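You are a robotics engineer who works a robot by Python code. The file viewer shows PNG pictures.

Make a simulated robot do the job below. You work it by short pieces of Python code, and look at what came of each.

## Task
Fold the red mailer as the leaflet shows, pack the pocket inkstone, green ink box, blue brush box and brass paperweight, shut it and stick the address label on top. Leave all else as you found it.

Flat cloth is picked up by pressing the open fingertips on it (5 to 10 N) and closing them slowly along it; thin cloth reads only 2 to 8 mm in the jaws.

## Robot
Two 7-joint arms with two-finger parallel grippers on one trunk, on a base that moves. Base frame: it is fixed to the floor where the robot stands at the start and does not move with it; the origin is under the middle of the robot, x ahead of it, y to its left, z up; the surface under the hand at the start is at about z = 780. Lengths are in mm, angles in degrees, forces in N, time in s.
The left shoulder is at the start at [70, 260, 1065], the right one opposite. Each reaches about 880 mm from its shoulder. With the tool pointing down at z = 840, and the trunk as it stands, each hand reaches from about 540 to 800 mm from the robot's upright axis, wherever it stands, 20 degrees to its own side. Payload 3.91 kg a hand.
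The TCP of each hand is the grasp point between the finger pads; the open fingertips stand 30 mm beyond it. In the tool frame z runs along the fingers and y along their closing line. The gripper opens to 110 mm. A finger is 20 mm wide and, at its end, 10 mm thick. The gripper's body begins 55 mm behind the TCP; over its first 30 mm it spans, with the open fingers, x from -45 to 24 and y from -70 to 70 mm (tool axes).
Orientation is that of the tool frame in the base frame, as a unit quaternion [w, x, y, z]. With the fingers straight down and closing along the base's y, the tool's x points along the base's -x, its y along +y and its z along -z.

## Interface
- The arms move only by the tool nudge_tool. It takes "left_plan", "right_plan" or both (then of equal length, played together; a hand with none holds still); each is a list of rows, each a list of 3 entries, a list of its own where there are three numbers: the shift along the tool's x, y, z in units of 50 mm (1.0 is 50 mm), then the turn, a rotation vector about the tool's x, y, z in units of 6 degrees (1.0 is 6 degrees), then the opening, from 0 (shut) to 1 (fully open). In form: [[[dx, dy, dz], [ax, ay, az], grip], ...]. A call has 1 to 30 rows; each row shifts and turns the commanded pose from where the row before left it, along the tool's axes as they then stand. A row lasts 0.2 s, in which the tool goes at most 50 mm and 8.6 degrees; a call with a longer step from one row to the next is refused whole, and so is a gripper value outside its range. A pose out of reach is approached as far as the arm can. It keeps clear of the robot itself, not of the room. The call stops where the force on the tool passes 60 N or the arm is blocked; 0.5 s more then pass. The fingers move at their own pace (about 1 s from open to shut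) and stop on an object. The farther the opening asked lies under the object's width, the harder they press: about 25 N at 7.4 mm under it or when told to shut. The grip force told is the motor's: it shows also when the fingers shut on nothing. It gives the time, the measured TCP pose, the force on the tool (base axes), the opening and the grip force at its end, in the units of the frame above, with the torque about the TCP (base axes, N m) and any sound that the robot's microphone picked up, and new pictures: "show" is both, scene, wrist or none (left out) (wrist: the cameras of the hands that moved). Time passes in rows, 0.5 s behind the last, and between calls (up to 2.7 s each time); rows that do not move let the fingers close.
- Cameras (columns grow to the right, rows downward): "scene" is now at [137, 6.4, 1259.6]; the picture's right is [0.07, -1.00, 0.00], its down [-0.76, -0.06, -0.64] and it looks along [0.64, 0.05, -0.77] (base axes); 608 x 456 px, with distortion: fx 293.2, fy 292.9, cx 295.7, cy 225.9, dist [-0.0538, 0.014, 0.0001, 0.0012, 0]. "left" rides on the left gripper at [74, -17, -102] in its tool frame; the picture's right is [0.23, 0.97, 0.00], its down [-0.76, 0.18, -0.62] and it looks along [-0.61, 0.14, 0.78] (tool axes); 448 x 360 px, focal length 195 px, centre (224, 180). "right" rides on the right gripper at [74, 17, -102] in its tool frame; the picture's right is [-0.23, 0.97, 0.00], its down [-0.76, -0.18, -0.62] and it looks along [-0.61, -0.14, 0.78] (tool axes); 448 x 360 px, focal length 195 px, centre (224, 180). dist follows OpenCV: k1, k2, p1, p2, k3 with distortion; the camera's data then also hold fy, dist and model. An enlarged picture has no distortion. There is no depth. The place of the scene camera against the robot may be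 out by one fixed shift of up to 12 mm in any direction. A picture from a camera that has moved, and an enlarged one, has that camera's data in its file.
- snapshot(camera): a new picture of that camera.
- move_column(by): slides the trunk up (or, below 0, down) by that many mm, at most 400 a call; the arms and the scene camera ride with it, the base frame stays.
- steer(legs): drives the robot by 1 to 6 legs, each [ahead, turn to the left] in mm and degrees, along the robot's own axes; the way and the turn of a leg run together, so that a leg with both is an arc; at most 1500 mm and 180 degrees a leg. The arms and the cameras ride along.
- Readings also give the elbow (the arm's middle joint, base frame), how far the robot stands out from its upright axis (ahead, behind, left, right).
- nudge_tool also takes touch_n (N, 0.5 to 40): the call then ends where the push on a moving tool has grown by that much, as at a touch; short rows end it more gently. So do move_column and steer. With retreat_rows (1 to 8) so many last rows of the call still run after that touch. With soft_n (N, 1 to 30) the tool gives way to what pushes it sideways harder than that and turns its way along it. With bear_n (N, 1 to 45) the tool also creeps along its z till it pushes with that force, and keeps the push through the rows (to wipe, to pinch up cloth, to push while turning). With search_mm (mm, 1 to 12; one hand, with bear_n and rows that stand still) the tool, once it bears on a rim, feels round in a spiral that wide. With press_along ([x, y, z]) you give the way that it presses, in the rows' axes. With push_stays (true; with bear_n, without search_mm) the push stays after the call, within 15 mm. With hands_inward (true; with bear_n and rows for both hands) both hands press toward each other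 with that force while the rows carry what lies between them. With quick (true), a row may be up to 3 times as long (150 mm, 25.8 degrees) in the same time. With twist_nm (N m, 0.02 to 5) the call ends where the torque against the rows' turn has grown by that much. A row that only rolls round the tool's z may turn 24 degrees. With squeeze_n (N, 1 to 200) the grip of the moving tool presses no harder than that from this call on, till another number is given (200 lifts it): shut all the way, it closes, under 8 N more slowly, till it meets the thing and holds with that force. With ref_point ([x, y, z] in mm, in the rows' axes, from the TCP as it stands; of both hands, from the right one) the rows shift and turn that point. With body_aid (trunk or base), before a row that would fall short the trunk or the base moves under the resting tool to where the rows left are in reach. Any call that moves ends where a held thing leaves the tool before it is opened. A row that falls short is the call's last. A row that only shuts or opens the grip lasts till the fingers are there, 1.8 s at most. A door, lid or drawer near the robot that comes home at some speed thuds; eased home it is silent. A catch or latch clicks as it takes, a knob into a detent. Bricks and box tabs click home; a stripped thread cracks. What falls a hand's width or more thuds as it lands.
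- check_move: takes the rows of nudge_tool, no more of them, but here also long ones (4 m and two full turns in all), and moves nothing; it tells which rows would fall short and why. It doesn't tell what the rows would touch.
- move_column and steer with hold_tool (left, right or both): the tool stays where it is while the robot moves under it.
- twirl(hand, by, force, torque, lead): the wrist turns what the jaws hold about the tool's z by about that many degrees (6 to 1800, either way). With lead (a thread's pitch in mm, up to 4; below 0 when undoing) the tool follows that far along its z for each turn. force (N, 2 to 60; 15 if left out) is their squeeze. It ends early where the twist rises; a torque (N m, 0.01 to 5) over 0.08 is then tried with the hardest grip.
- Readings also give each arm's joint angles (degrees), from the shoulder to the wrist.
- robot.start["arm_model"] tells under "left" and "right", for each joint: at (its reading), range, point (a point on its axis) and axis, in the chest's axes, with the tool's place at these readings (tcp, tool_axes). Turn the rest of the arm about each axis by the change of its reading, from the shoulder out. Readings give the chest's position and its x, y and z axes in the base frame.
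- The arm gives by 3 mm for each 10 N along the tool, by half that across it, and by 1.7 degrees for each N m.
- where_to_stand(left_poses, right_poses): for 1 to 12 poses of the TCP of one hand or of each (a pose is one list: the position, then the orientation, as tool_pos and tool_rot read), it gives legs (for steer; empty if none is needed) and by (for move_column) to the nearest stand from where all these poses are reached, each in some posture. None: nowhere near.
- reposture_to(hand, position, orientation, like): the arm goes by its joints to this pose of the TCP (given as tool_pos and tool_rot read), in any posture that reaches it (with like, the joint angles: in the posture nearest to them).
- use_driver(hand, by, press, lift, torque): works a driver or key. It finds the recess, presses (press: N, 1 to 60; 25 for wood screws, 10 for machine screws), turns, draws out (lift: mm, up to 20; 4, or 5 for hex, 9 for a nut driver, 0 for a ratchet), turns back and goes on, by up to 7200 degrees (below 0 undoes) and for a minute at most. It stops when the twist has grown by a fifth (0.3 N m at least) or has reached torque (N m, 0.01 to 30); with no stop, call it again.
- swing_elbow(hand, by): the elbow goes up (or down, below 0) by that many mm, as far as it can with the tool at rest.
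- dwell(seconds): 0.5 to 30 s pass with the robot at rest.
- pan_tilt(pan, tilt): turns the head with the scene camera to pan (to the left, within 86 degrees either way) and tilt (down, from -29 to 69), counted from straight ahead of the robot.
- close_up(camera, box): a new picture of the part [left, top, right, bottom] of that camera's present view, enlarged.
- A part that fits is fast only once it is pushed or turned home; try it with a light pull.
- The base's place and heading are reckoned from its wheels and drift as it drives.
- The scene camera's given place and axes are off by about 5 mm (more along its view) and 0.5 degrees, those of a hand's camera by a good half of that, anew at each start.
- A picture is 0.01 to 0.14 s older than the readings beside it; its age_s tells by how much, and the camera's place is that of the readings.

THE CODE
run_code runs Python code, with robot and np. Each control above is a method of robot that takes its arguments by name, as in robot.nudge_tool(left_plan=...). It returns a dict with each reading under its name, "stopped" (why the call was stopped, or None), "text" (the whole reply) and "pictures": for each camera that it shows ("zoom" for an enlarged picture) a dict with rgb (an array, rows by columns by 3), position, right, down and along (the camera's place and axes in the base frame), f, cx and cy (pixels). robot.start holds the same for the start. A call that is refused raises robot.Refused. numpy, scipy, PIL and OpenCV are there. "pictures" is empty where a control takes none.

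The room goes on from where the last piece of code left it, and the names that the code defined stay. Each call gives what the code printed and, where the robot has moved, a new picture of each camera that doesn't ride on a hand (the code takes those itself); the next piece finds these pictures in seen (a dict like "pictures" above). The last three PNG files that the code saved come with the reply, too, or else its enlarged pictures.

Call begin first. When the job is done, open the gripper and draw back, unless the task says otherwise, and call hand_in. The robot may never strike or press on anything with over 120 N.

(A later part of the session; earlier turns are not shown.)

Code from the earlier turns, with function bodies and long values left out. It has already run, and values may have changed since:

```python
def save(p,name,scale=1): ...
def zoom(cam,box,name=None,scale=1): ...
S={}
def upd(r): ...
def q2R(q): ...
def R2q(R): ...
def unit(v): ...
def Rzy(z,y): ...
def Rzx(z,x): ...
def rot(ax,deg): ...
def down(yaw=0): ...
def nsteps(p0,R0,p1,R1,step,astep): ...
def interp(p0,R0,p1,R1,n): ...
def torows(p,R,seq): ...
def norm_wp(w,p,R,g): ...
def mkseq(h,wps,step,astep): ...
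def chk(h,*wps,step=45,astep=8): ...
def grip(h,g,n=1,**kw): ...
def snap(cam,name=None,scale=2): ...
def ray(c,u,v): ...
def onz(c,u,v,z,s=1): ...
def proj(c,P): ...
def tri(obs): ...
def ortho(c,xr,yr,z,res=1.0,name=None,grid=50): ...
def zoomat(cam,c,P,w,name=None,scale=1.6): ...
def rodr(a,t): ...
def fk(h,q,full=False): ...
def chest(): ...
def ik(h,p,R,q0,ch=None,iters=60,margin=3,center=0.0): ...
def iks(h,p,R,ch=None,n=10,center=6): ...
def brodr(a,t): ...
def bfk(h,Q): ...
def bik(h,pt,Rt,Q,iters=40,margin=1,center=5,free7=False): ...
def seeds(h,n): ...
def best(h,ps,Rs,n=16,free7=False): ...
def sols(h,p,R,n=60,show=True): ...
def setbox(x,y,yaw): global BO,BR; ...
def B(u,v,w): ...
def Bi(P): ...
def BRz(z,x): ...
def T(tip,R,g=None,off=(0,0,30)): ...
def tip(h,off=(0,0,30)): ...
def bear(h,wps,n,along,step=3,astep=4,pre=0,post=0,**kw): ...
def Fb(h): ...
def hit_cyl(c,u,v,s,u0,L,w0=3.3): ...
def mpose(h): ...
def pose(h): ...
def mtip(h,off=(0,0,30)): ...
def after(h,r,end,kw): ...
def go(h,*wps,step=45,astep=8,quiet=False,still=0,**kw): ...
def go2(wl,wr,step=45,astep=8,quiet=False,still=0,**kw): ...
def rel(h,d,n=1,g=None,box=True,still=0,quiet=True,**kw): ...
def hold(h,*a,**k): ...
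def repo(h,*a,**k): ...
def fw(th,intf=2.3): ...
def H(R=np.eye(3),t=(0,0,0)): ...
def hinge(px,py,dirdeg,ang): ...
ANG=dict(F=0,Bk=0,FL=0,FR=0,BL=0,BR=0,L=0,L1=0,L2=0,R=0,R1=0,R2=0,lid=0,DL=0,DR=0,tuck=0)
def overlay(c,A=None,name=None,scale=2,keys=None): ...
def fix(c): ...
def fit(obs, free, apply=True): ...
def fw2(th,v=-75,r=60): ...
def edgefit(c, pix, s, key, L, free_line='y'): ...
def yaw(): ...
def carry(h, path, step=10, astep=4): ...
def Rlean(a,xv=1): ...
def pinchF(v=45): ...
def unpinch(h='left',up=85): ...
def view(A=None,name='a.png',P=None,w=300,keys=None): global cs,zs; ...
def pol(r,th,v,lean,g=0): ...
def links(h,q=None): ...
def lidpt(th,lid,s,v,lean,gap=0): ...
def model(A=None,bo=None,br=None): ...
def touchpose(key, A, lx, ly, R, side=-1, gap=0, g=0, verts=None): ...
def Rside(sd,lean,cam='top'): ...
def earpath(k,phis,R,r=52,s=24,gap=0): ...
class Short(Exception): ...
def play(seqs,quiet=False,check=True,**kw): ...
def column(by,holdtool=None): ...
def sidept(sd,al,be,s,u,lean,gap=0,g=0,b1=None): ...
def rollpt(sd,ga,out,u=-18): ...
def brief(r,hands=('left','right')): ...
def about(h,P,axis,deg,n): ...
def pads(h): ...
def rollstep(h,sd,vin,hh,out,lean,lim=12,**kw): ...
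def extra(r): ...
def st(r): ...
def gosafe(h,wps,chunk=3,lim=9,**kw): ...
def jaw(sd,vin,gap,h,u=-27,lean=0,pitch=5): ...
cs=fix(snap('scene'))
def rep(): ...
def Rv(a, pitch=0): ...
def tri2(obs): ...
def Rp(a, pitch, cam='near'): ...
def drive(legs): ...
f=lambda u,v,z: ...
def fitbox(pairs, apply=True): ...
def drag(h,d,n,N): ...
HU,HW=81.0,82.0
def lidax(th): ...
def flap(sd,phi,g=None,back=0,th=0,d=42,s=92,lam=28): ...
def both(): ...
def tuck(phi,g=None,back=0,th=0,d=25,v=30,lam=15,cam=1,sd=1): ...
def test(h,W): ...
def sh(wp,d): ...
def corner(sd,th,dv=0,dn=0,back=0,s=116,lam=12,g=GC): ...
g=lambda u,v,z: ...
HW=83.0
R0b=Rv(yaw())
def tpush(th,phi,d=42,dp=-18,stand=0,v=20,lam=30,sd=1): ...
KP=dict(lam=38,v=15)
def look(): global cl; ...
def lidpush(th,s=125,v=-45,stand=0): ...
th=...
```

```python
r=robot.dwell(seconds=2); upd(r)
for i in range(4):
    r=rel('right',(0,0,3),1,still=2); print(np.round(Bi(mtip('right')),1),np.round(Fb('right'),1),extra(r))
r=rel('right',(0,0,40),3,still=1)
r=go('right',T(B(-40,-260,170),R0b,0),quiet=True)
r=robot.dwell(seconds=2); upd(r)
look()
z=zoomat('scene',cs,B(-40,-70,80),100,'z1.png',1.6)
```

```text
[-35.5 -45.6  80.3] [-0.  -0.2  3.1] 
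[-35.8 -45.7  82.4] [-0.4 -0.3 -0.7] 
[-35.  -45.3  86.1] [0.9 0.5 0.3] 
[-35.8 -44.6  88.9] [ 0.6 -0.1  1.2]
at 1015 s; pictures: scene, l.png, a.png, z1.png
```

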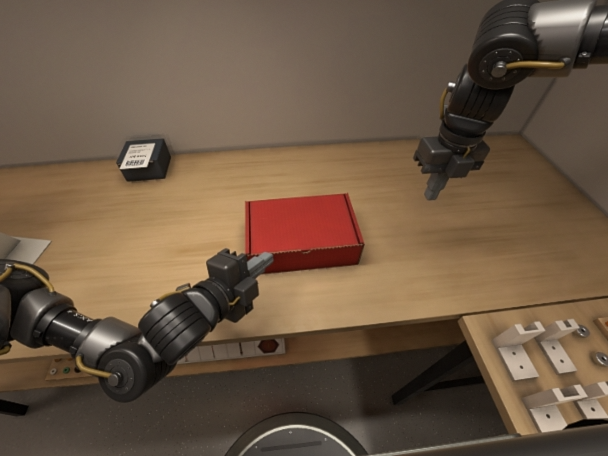

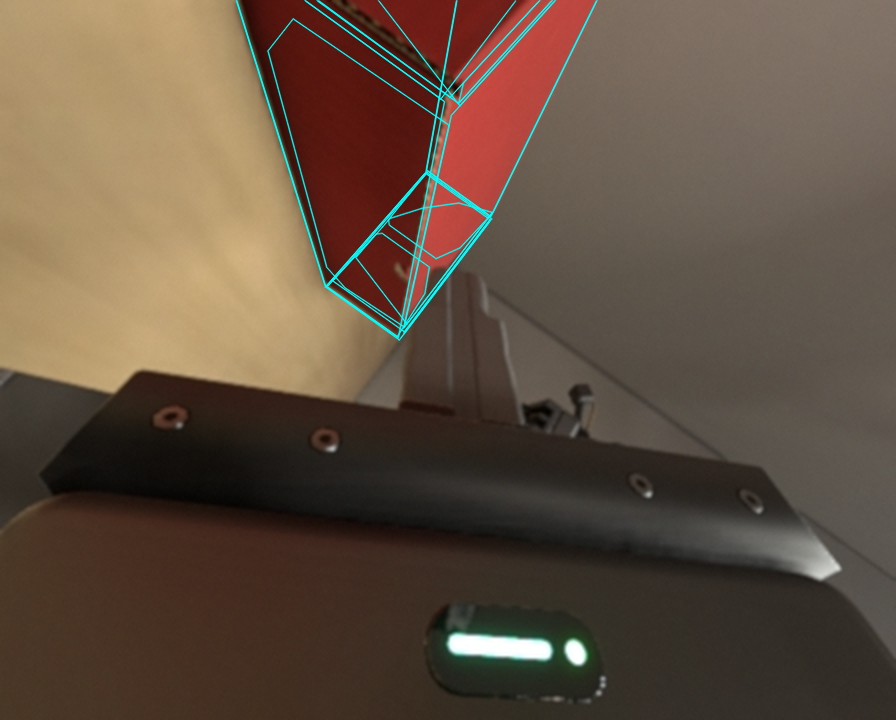

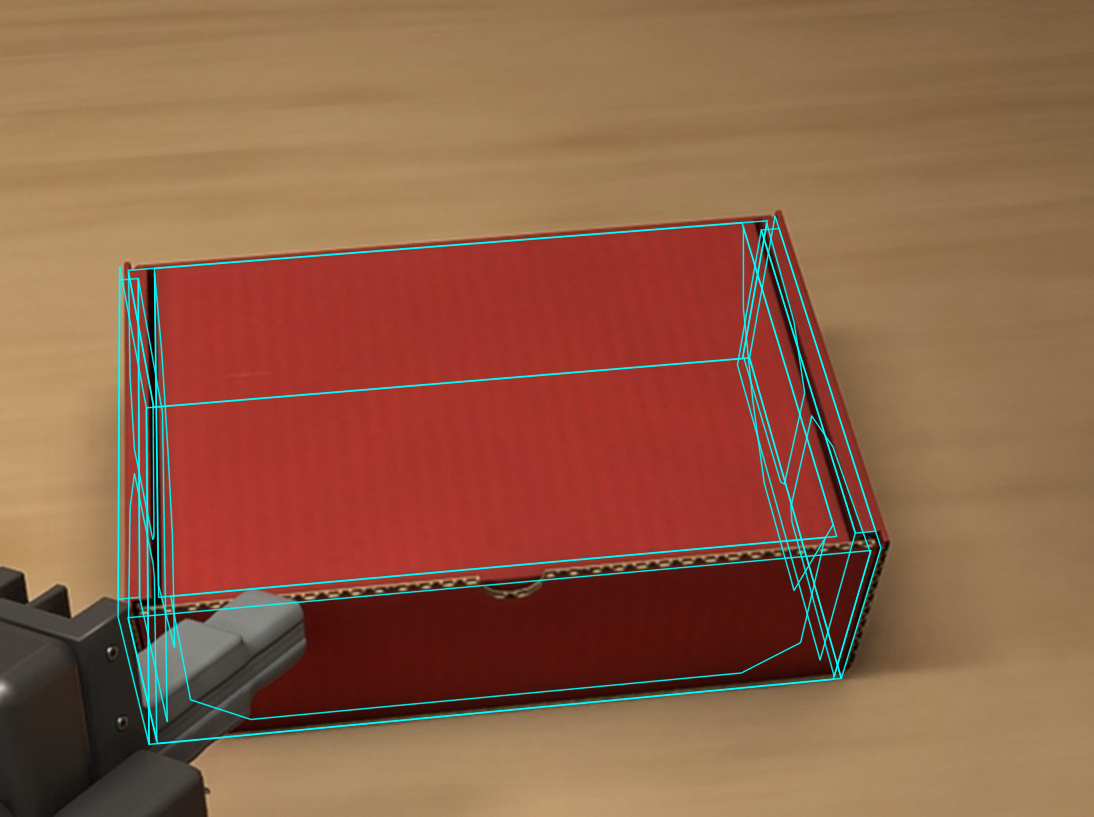

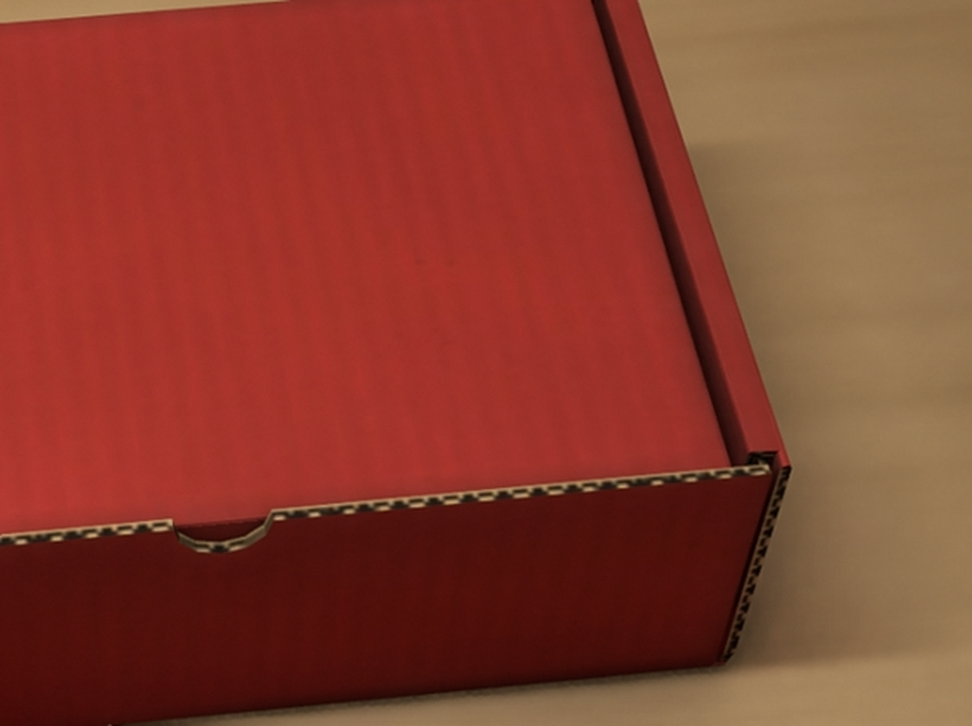

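```python
def Rh(pitch,hd=0,cam=1):
    d=np.array([np.cos(np.radians(hd)),np.sin(np.radians(hd)),0]); p=np.radians(pitch)
    z=np.sin(p)*d+np.cos(p)*np.array([0,0,-1.]); x=cam*np.array([-d[1],d[0],0])
    return Rzx(z,x)
W=[T(np.array([470,-120,920.]),Rh(58,-32),0.3),T(np.array([600,60,910.]),Rh(68,-12),0.3),T(np.array([725,147,872.]),Rh(80,0),0.3)]
print(test('left',W+[T(np.array([797,147,860.]),Rh(82,0),0.3)]))
r=go('left',*W,step=35,still=2); print(S['left_elbow'])
r=robot.pan_tilt(pan=22,tilt=40); upd(r)
cl=snap('left','l.png'); cL3=cl
c=snap('scene','s.png')
zd=zoomat('scene',c,np.array([820,147,850.]),100,'z1.png',1.6)
```

```text
every row is in reach
t=1018 left tipB=[201.4 440.9  91.3] zB=[ 0.98 -0.01 -0.18] FB=[-0.2  0.  -0.5] gap=32.9 gf=0 J=[  72   47 -117   82   33  -36   -1]
[300.4, 284.9, 1078.0]
at 1020 s; pictures: scene, l.png, s.png, z1.png
```

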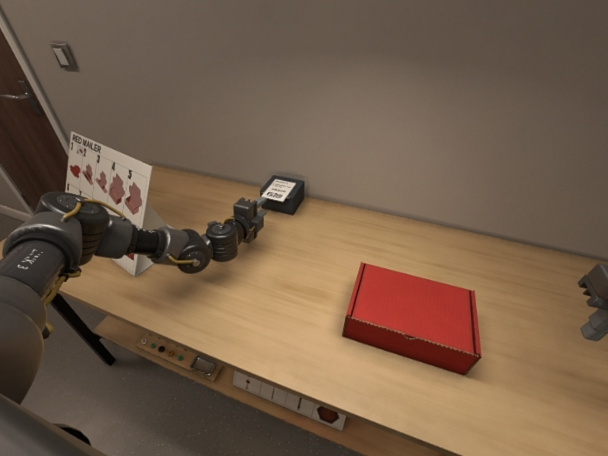

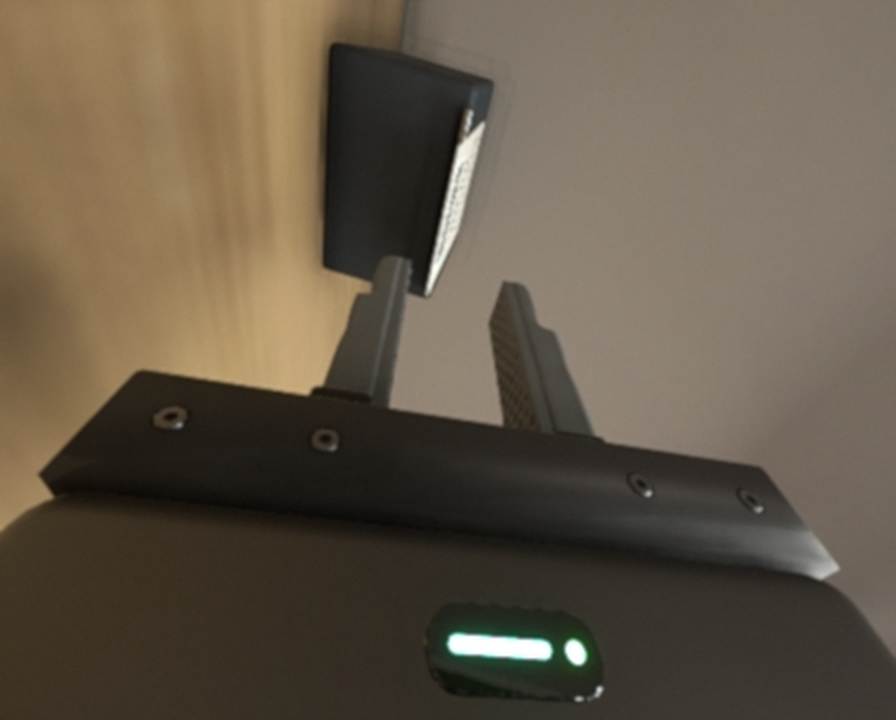

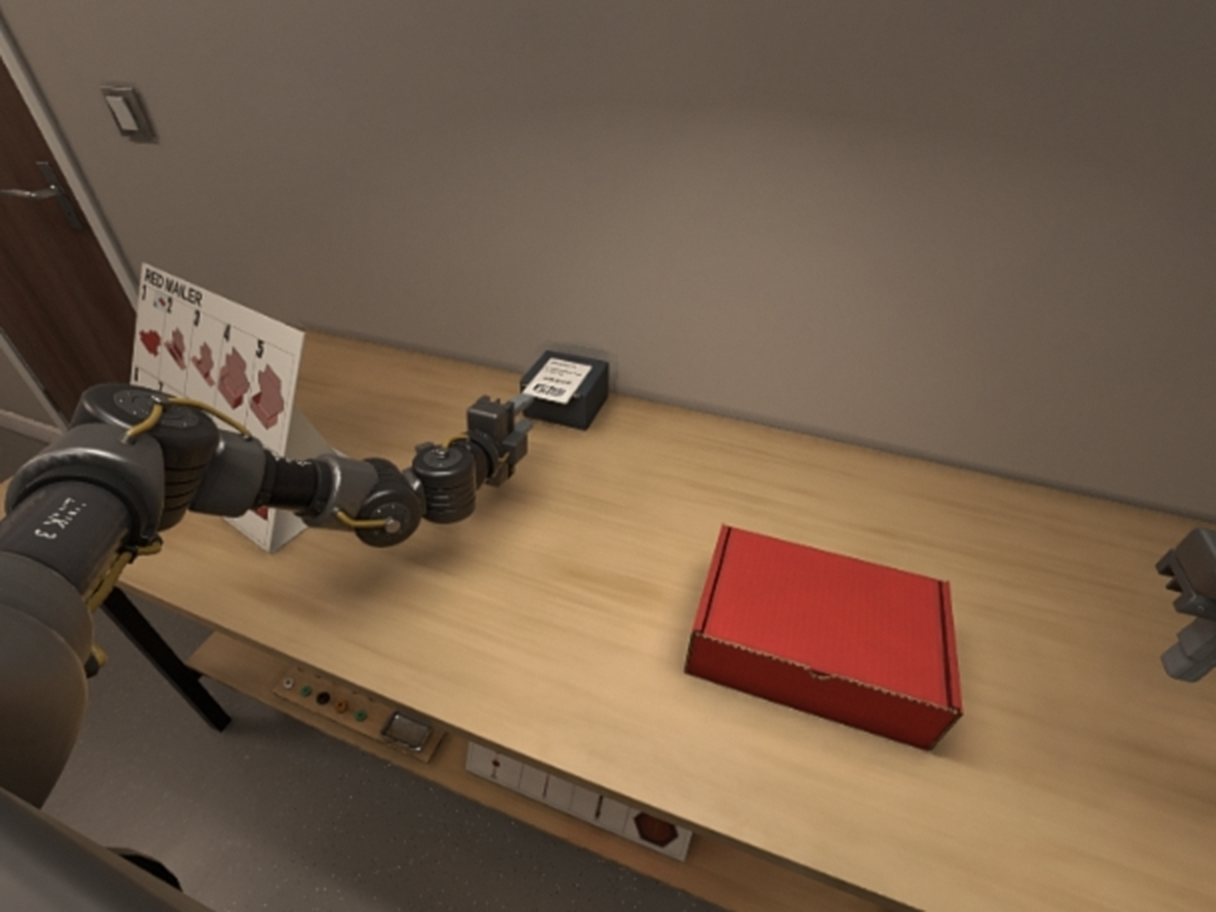

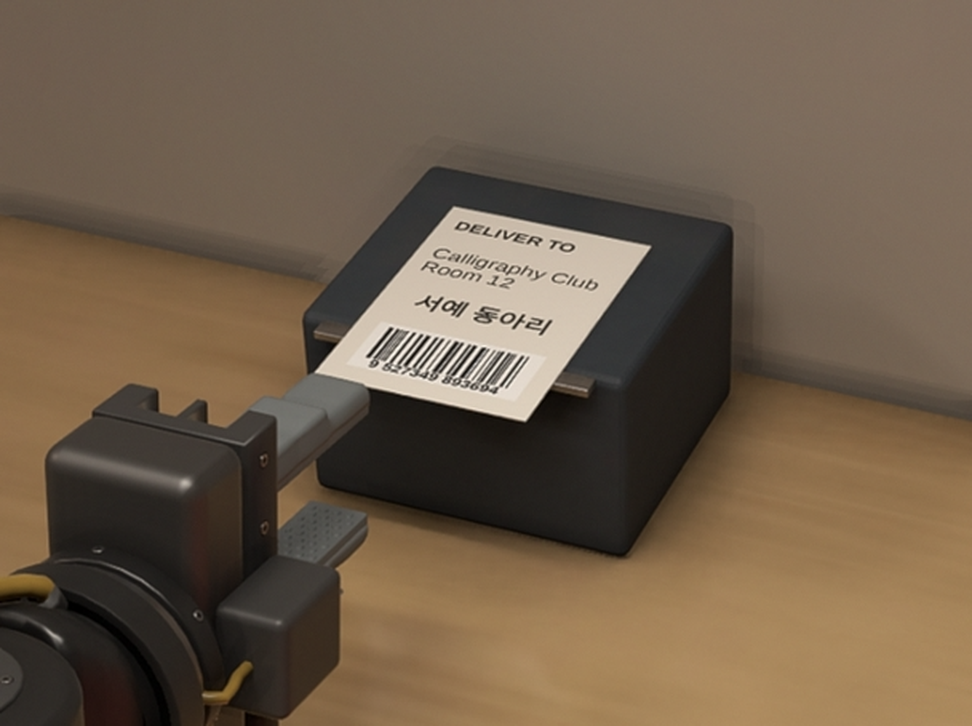

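```python
zl=zoomat('left',cl,np.array([800,147,858.]),60,'z2.png',2.0)
print('FR',tri2([(zd,526,421,1.6),(cL3,427,293,2)]))
print('FL',tri2([(zd,314,373,1.6),(cL3,461,143,2)]))
print('BL',tri2([(zd,453,207,1.6),(cL3,485,122,2)]))
print('barL',tri2([(zd,315,331,1.6),(cL3,468,111,2)]))
print([np.round(onz(zd,u,v,860,1.6),1) for u,v in ((526,421),(314,373),(453,207),(651,244),(588,390),(315,331))])
```

```text
FR (array([781.85, 116.1 , 858.58]), [np.float64(1.794250985571), np.float64(1.7942509855710786)])
FL (array([781.28, 191.29, 858.9 ]), [np.float64(2.067042460840173), np.float64(2.0670424608402187)])
BL (array([892.12, 190.42, 859.31]), [np.float64(3.224974689757659), np.float64(3.224974689757708)])
barL (array([805.02, 201.96, 857.02]), [np.float64(3.4022082958932085), np.float64(3.402208295893249)])
[array([782.5, 117. , 860. ]), array([782.2, 192.9, 860. ]), array([894.9, 193.8, 860. ]), array([897.5, 118.6, 860. ]), array([806., 105., 860.]), array([804.8, 203.9, 860. ])]
at 1020 s; pictures: z2.png
```

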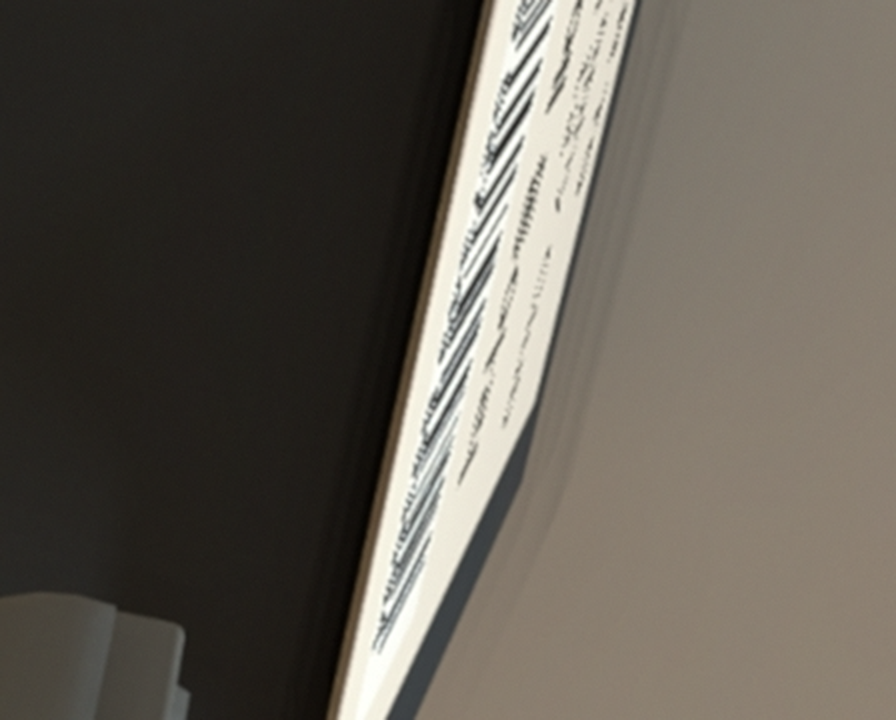

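```python
RL=Rh(87,0.5)
r=go('left',T(np.array([760,154,860.]),RL,0.22),step=20,still=2)
r=go('left',T(np.array([798,154,858.3]),RL,0.22),step=8,still=2,touch_n=2.5); print(r['stopped'],mtip('left'))
cl=snap('left','l.png')
zl=zoomat('left',cl,np.array([795,154,858.]),50,'z2.png',2.0)
zd2=zoomat('scene',c,np.array([820,147,850.]),80,'z1.png',1.6)
```

```text
t=1021 left tipB=[237.  447.4  78.7] zB=[ 1.   -0.01 -0.05] FB=[-0.5 -0.1 -0.2] gap=24.2 gf=0 J=[  68   39 -118   65   42  -31    3]
t=1023 left tipB=[275.  449.1  77.7] zB=[ 1.    0.   -0.05] FB=[-0.2 -0.5  0.6] gap=24.2 gf=0 J=[  67   34 -115   52   36  -26    8]
None [798.56 154.45 857.67]
at 1023 s; pictures: scene, l.png, z2.png, z1.png
```

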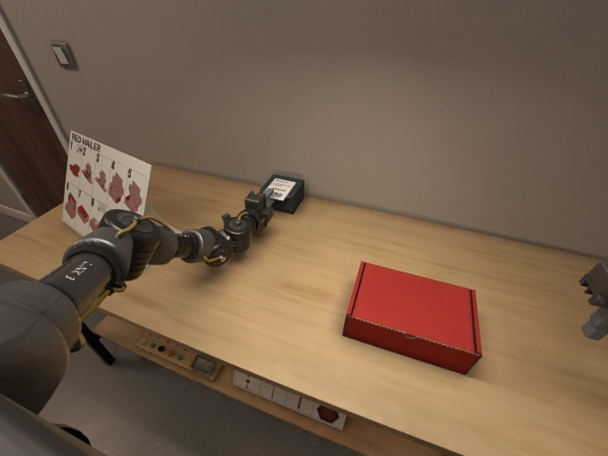

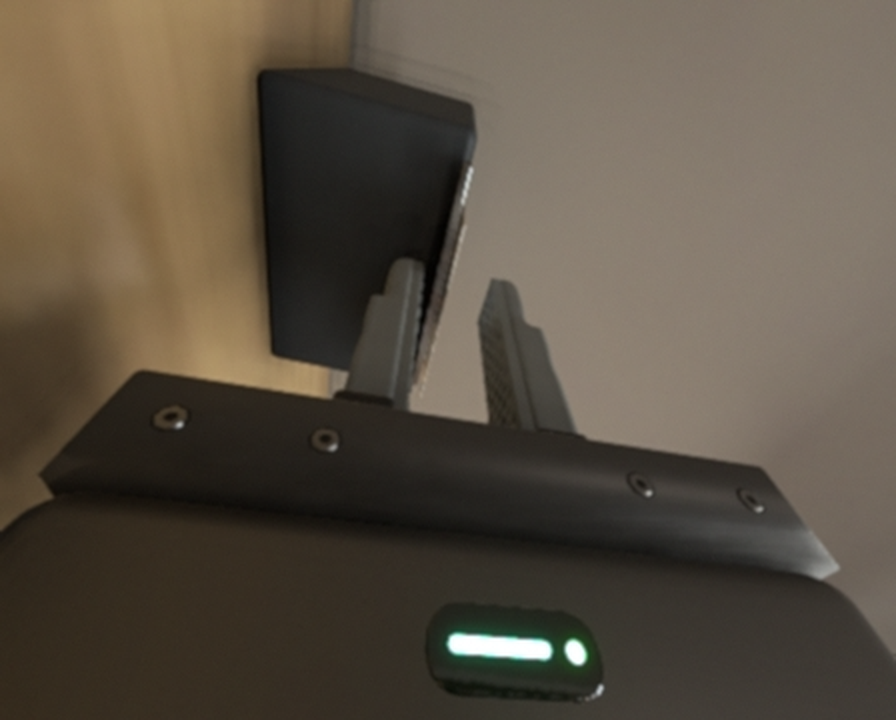

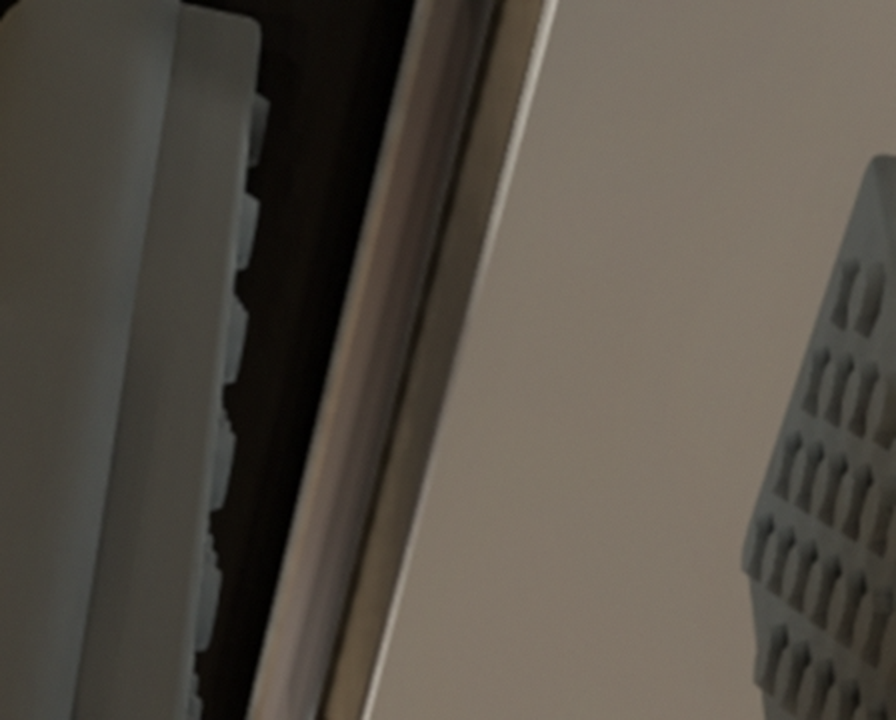

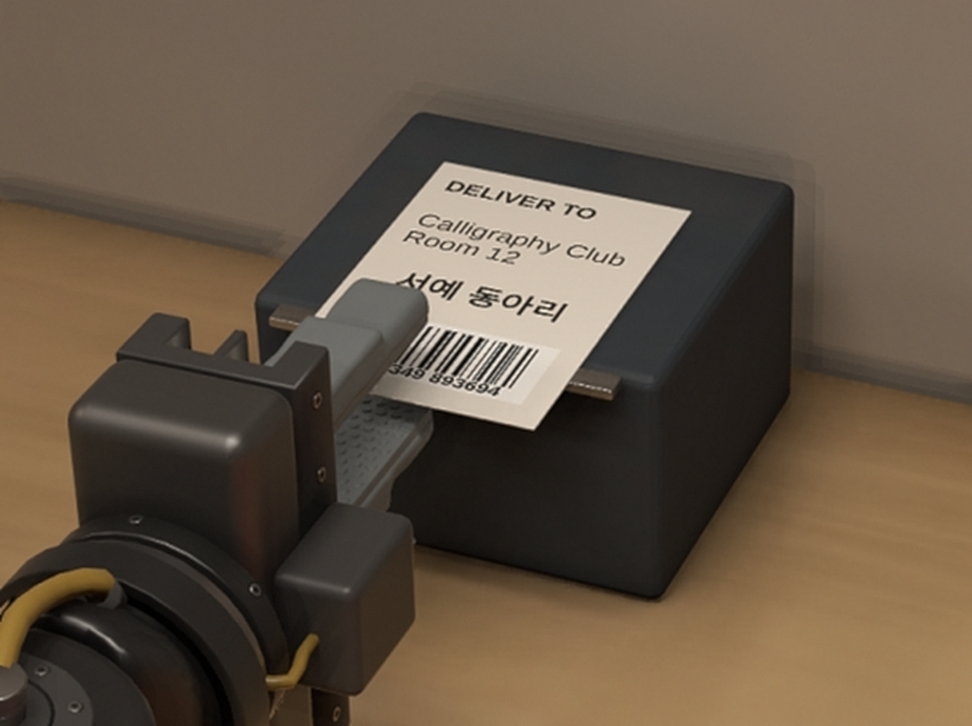

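```python
r=grip('left',0,1); st(r); print(extra(r))
tipL0=mtip('left'); RL0=mpose('left')[1]
for i in range(4):
    r=rel('left',(-2,0,2.5),1,still=2); print(np.round(mtip('left'),1),np.round(Fb('left'),1),S['left_moment'],S['left_finger_gap'],extra(r))
    if np.linalg.norm(Fb('left'))>10: break
cl=snap('left','l.png')
zd2=zoomat('scene',c,np.array([820,147,850.]),80,'z1.png',1.6)
```

```text
t=1024 left tipB=[275.1 449.   78.1] zB=[ 1.    0.   -0.05] FB=[ 0.6 -0.6  0.5] gap=0.2 gf=24 J=[  67   34 -115   52   36  -26    8]
R [ -39.08 -260.55  167.9 ] [-0.49  0.51  0.7 ]  L [275.07 448.96  78.09] [ 0.59 -0.61  0.5 ] 

[797.  153.8 860.7] [1.2 0.6 0.2] [0.0, 0.01, -0.01] 0.2 
[794.5 155.  862.5] [ 0.3 -0.2 -0.4] [-0.01, 0.02, 0.01] 0.2 
[791.3 153.7 865.2] [ 0.1 -0.2  0.3] [0.01, 0.0, -0.01] 0.2 
[790.4 154.8 868. ] [ 0.1 -0.1  1.1] [0.0, 0.01, -0.01] 0.2
at 1027 s; pictures: scene, l.png, z1.png
```

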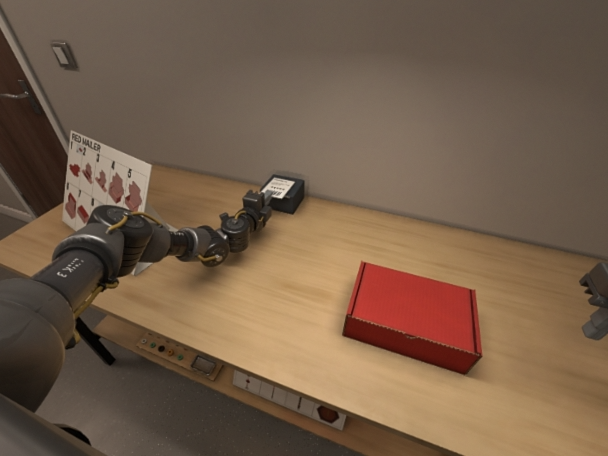

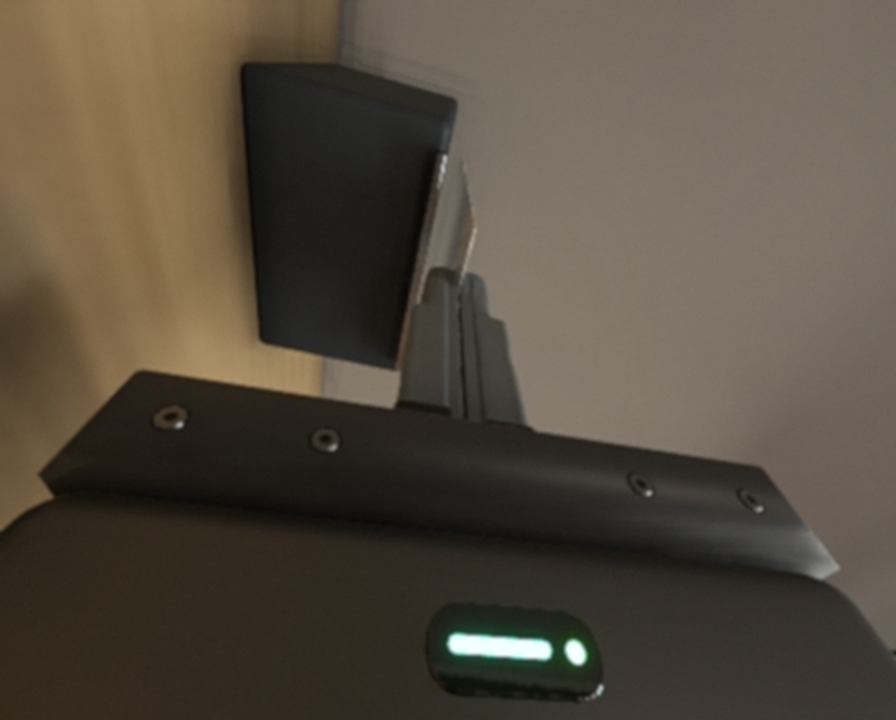

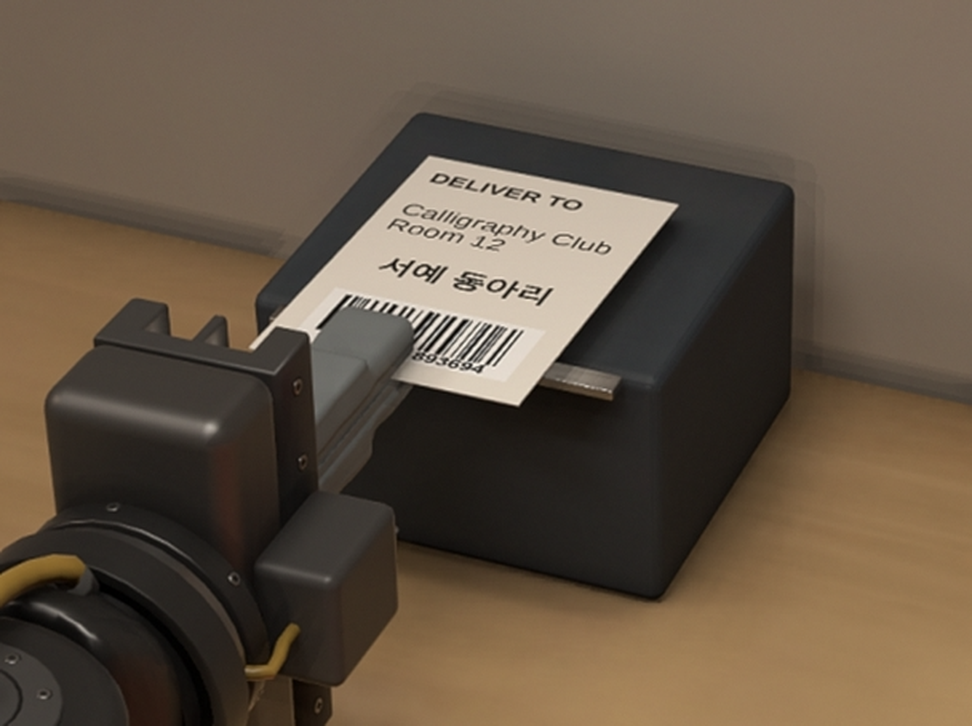

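```python
r=go('left',T(np.array([775,154,890.]),RL),T(np.array([680,100,930.]),Rh(80,-5)),step=25,still=1)
def lab(pitch,u=-40,w=98,v=0,g=None):
    return T(B(u,v,w),Rh(pitch,yaw()),g)
def Rpress(lam=35,pitch=20):
    z=BR@np.array([np.sin(np.radians(pitch))*np.cos(np.radians(lam)),np.sin(np.radians(lam)),-np.cos(np.radians(pitch))*np.cos(np.radians(lam))])
    return Rzx(z,BR@np.array([1.,0,0]))
for dx,dy in ((0,0),(80,0),(140,0),(200,0),(80,60),(140,60),(200,60)):
    d=np.array([dx,dy,0.])
    a=test('left',[sh(lab(75,w=150,v=150),d),sh(lab(75,w=150),d),sh(lab(80,w=98),d),sh(lab(80,u=-75,w=100),d)])
    b=test('right',[sh(T(B(35,-100,150),Rpress(),0),d),sh(T(B(35,0,88),Rpress(),0),d)])
    print(dx,dy,'|',a[:130],'|',b[:110])
```

```text
t=1029 left tipB=[155.2 395.2 148.8] zB=[ 0.98 -0.1  -0.17] FB=[ 0.2 -0.1  0.7] gap=0.2 gf=24 J=[  78   52 -119  100   35  -42   -9]
0 0 | left hand would fall short: row 9, 10, 11, 12 (row 9: the arm would meet the robot's body; short by 37.0 mm and 0.0 degrees; the l | every row is in reach
80 0 | left hand would fall short: row 10, 11 (row 10: the arm would meet the robot's body; short by 32.0 mm and 0.0 degrees; another pos | every row is in reach
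140 0 | every row is in reach | every row is in reach
200 0 | every row is in reach | every row is in reach
80 60 | left hand would fall short: row 9 (row 9: the arm would meet the robot's body; short by 6.0 mm and 0.0 degrees; another posture of | every row is in reach
140 60 | every row is in reach | every row is in reach
200 60 | every row is in reach | right hand would fall short: row 11 (row 11: the arm is stretched; short by 38.0 mm and 0.0 degrees; the last
at 1029 s; pictures: scene
```

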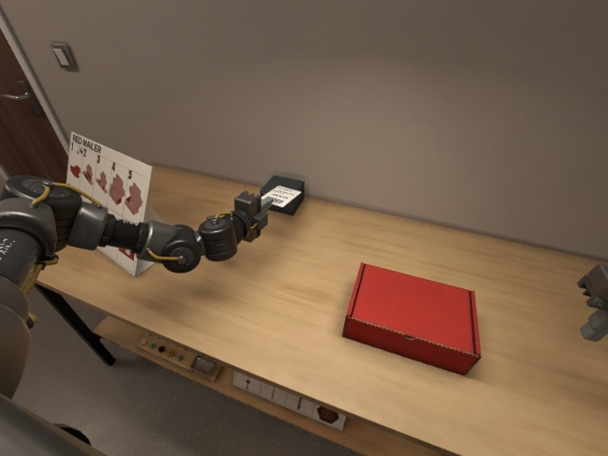

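```python
r=drive([[-170,0]])
r=robot.pan_tilt(pan=-5,tilt=42); upd(r)
view(ANG,'a.png',B(0,0,60),170)
z=zoomat('scene',cs,B(0,0,60),170,'z1.png',1.8)
print(test('left',[lab(75,w=160,v=150),lab(78,w=135),lab(82,w=97),lab(82,u=-75,w=100)]), test('right',[T(B(35,-130,150),Rpress(),0),T(B(35,0,88),Rpress(),0)]))
```

```text
None [-206.4, -225.2, -0.6] 
every row is in reach every row is in reach
at 1032 s; pictures: scene, a.png, z1.png
```

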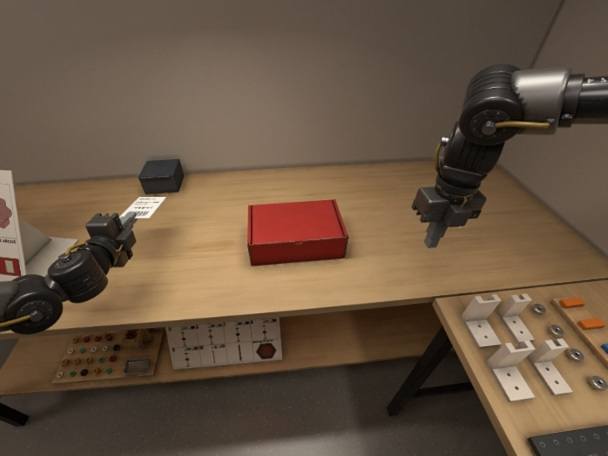

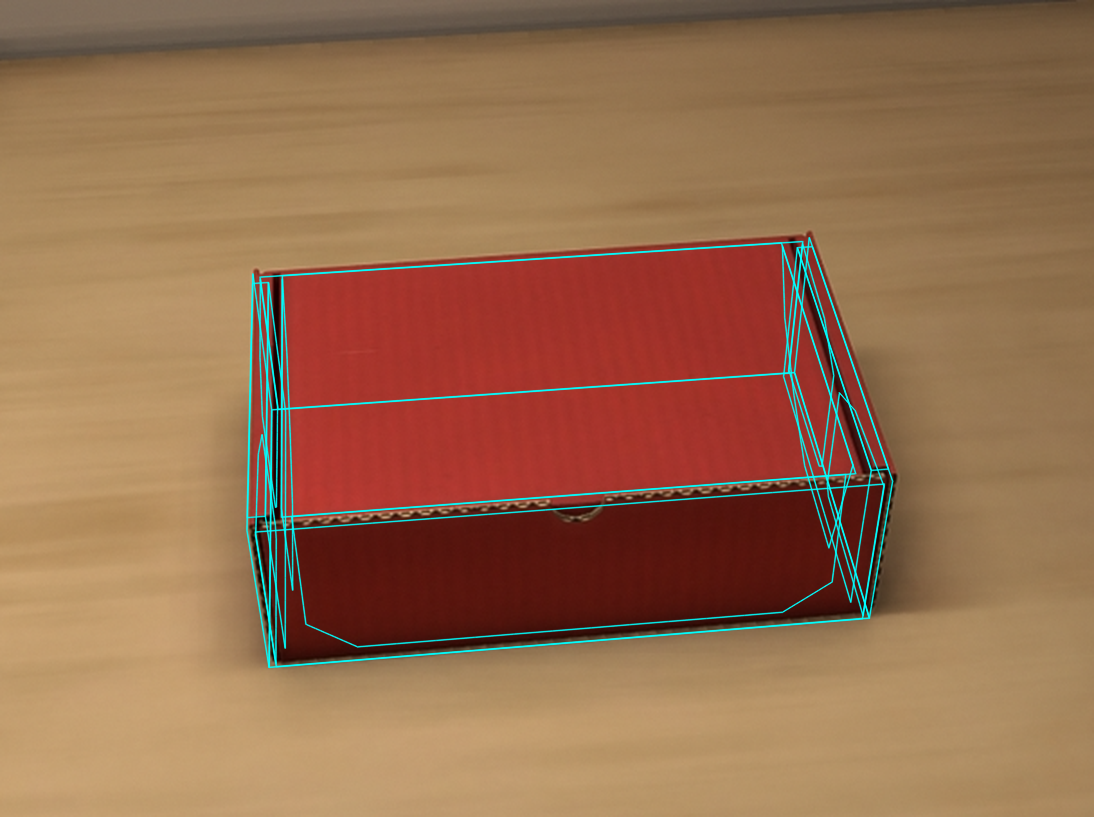

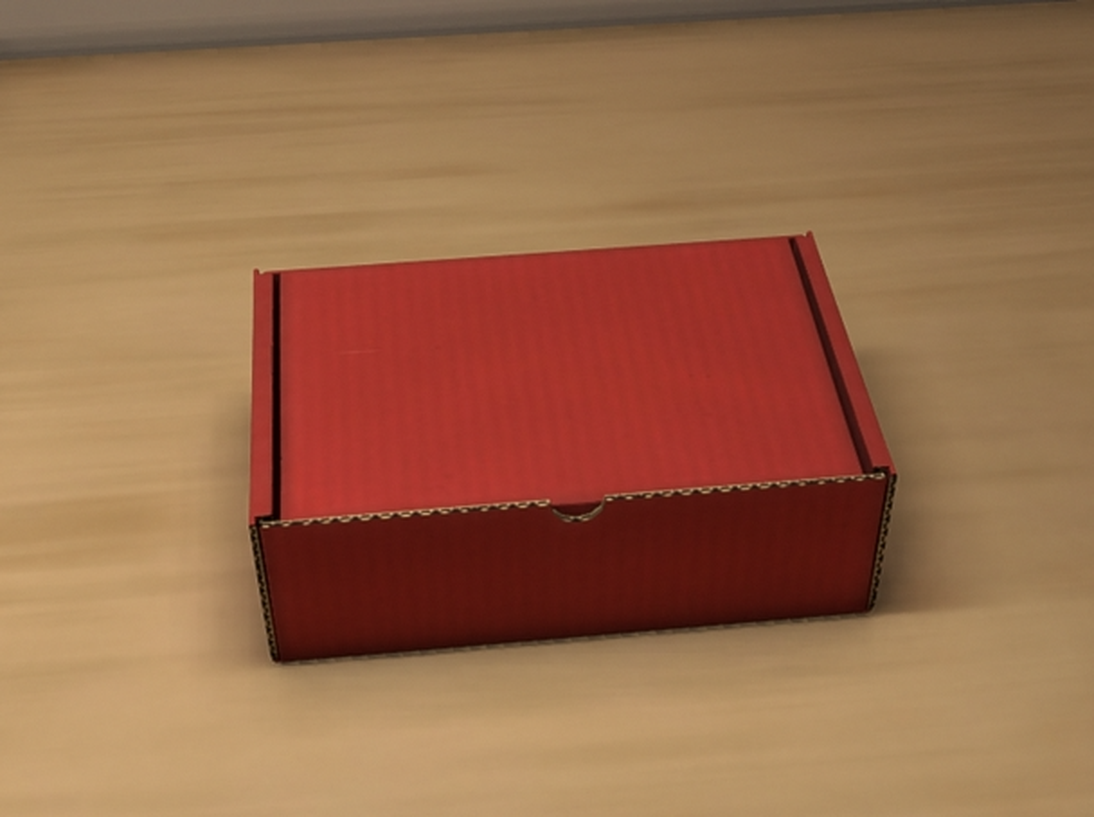

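```python
p=B(2,-0.5,0); setbox(p[0],p[1],yaw())
r=go('left',lab(76,w=160,v=150),lab(79,w=135),lab(81,u=-38.5,w=110),step=30,still=2)
cl=snap('left','l.png')
c=snap('scene','s.png')
z=zoomat('scene',c,B(0,0,80),150,'z1.png',1.8)
```

```text
t=1036 left tipB=[-39.5  -0.8 112.7] zB=[ 0.99 -0.   -0.15] FB=[-0.7 -1.3 -0.5] gap=0.2 gf=24 J=[  70   -6 -118   71   44  -79  -15]
at 1036 s; pictures: scene, l.png, s.png, z1.png
```

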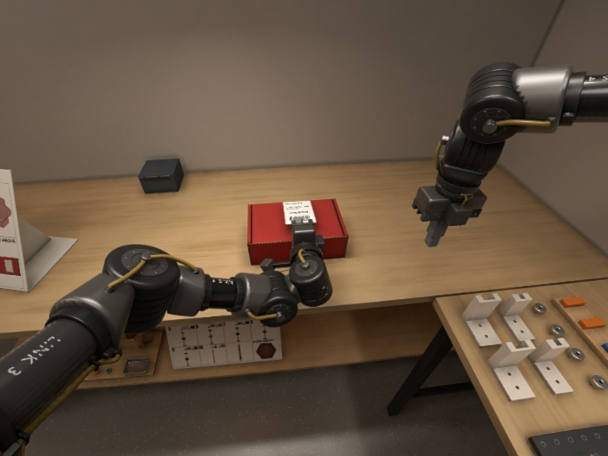

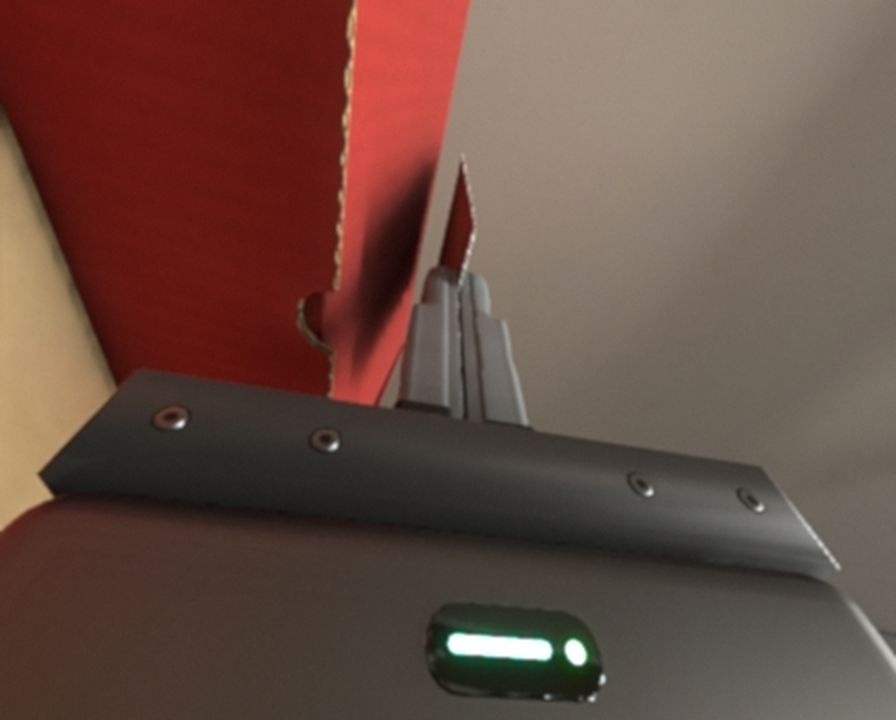

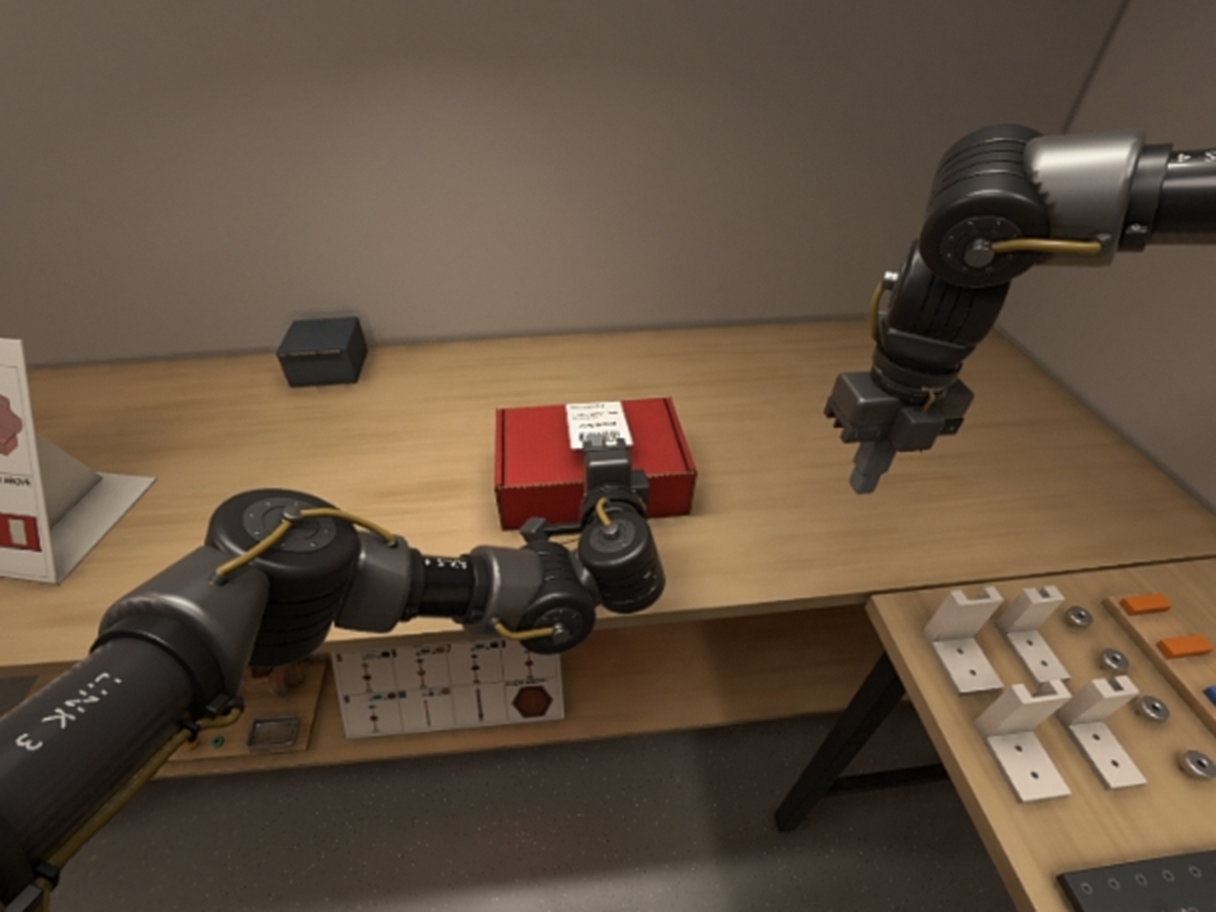

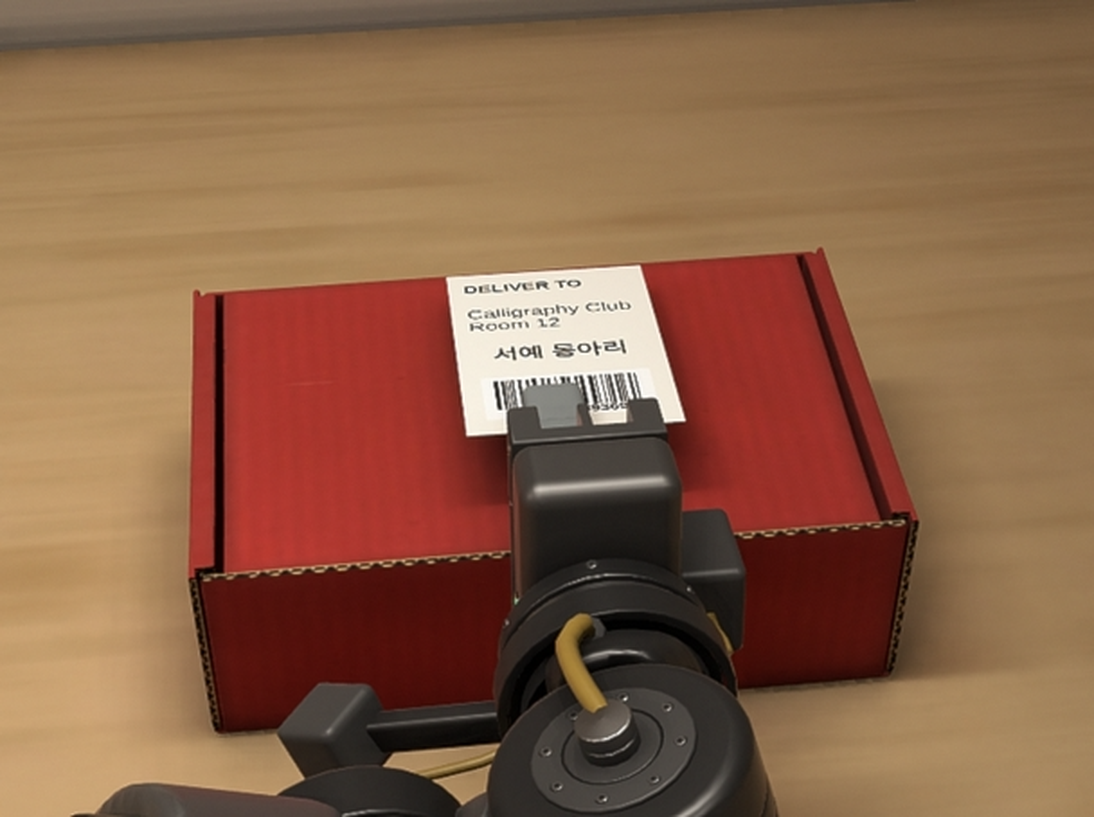

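```python
G=lambda u,v,w: Bi(onz(z,u,v,780+w,1.8))
lidc=[G(223,295,84.5),G(799,255,84.5),G(879,520,82),G(224,571,82)]
labc=[G(446,277,98),G(640,265,98),G(686,421,115.2),G(467,436,115.2)]
print(np.round(lidc,1)); print(np.round(labc,1))
lc=np.mean(lidc,0); bc=np.mean(labc,0); print(lc,bc)
ang=lambda Q: np.degrees(np.arctan2((Q[0][1]+Q[1][1]-Q[2][1]-Q[3][1]),(Q[0][0]+Q[1][0]-Q[2][0]-Q[3][0])))
print(ang(lidc),ang(labc))
```

```text
[[  80.5  123.7   84.5]
 [  82.  -109.5   84.5]
 [ -71.3 -107.7   82. ]
 [ -72.   123.    82. ]]
[[ 65.1  35.5  98. ]
 [ 64.6 -41.2  98. ]
 [-48.6 -40.6 115.2]
 [-48.3  36.1 115.2]]
[ 4.82  7.37 83.25] [  8.21  -2.55 106.6 ]
-0.22068416142629918 -0.3214693941630749
at 1036 s; pictures: none, as the robot has not moved
```

```python
UL,VL=-41.5,9.0
r=go('left',lab(81,u=UL,v=VL,w=106),step=6,still=2)
r=go('left',lab(81,u=UL,v=VL,w=98.5),step=2.5,still=2,touch_n=2); print(r['stopped'],extra(r))
cl=snap('left','l.png')
z=zoomat('scene',c,B(0,0,80),150,'z1.png',1.8)
zl=zoomat('left',cl,B(0,0,90),60,'z2.png',2)
```

```text
t=1037 left tipB=[-41.6   9.1 106.3] zB=[ 0.99 -0.   -0.15] FB=[-0.8 -0.4  0.3] gap=0.2 gf=24 J=[  70   -4 -119   72   45  -80  -15]
t=1038 left tipB=[-41.7   9.7  99.1] zB=[ 0.99 -0.   -0.15] FB=[0.  1.2 0.7] gap=0.2 gf=23 J=[  69   -5 -120   71   45  -79  -14]
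None
at 1038 s; pictures: scene, l.png, z1.png, z2.png
```

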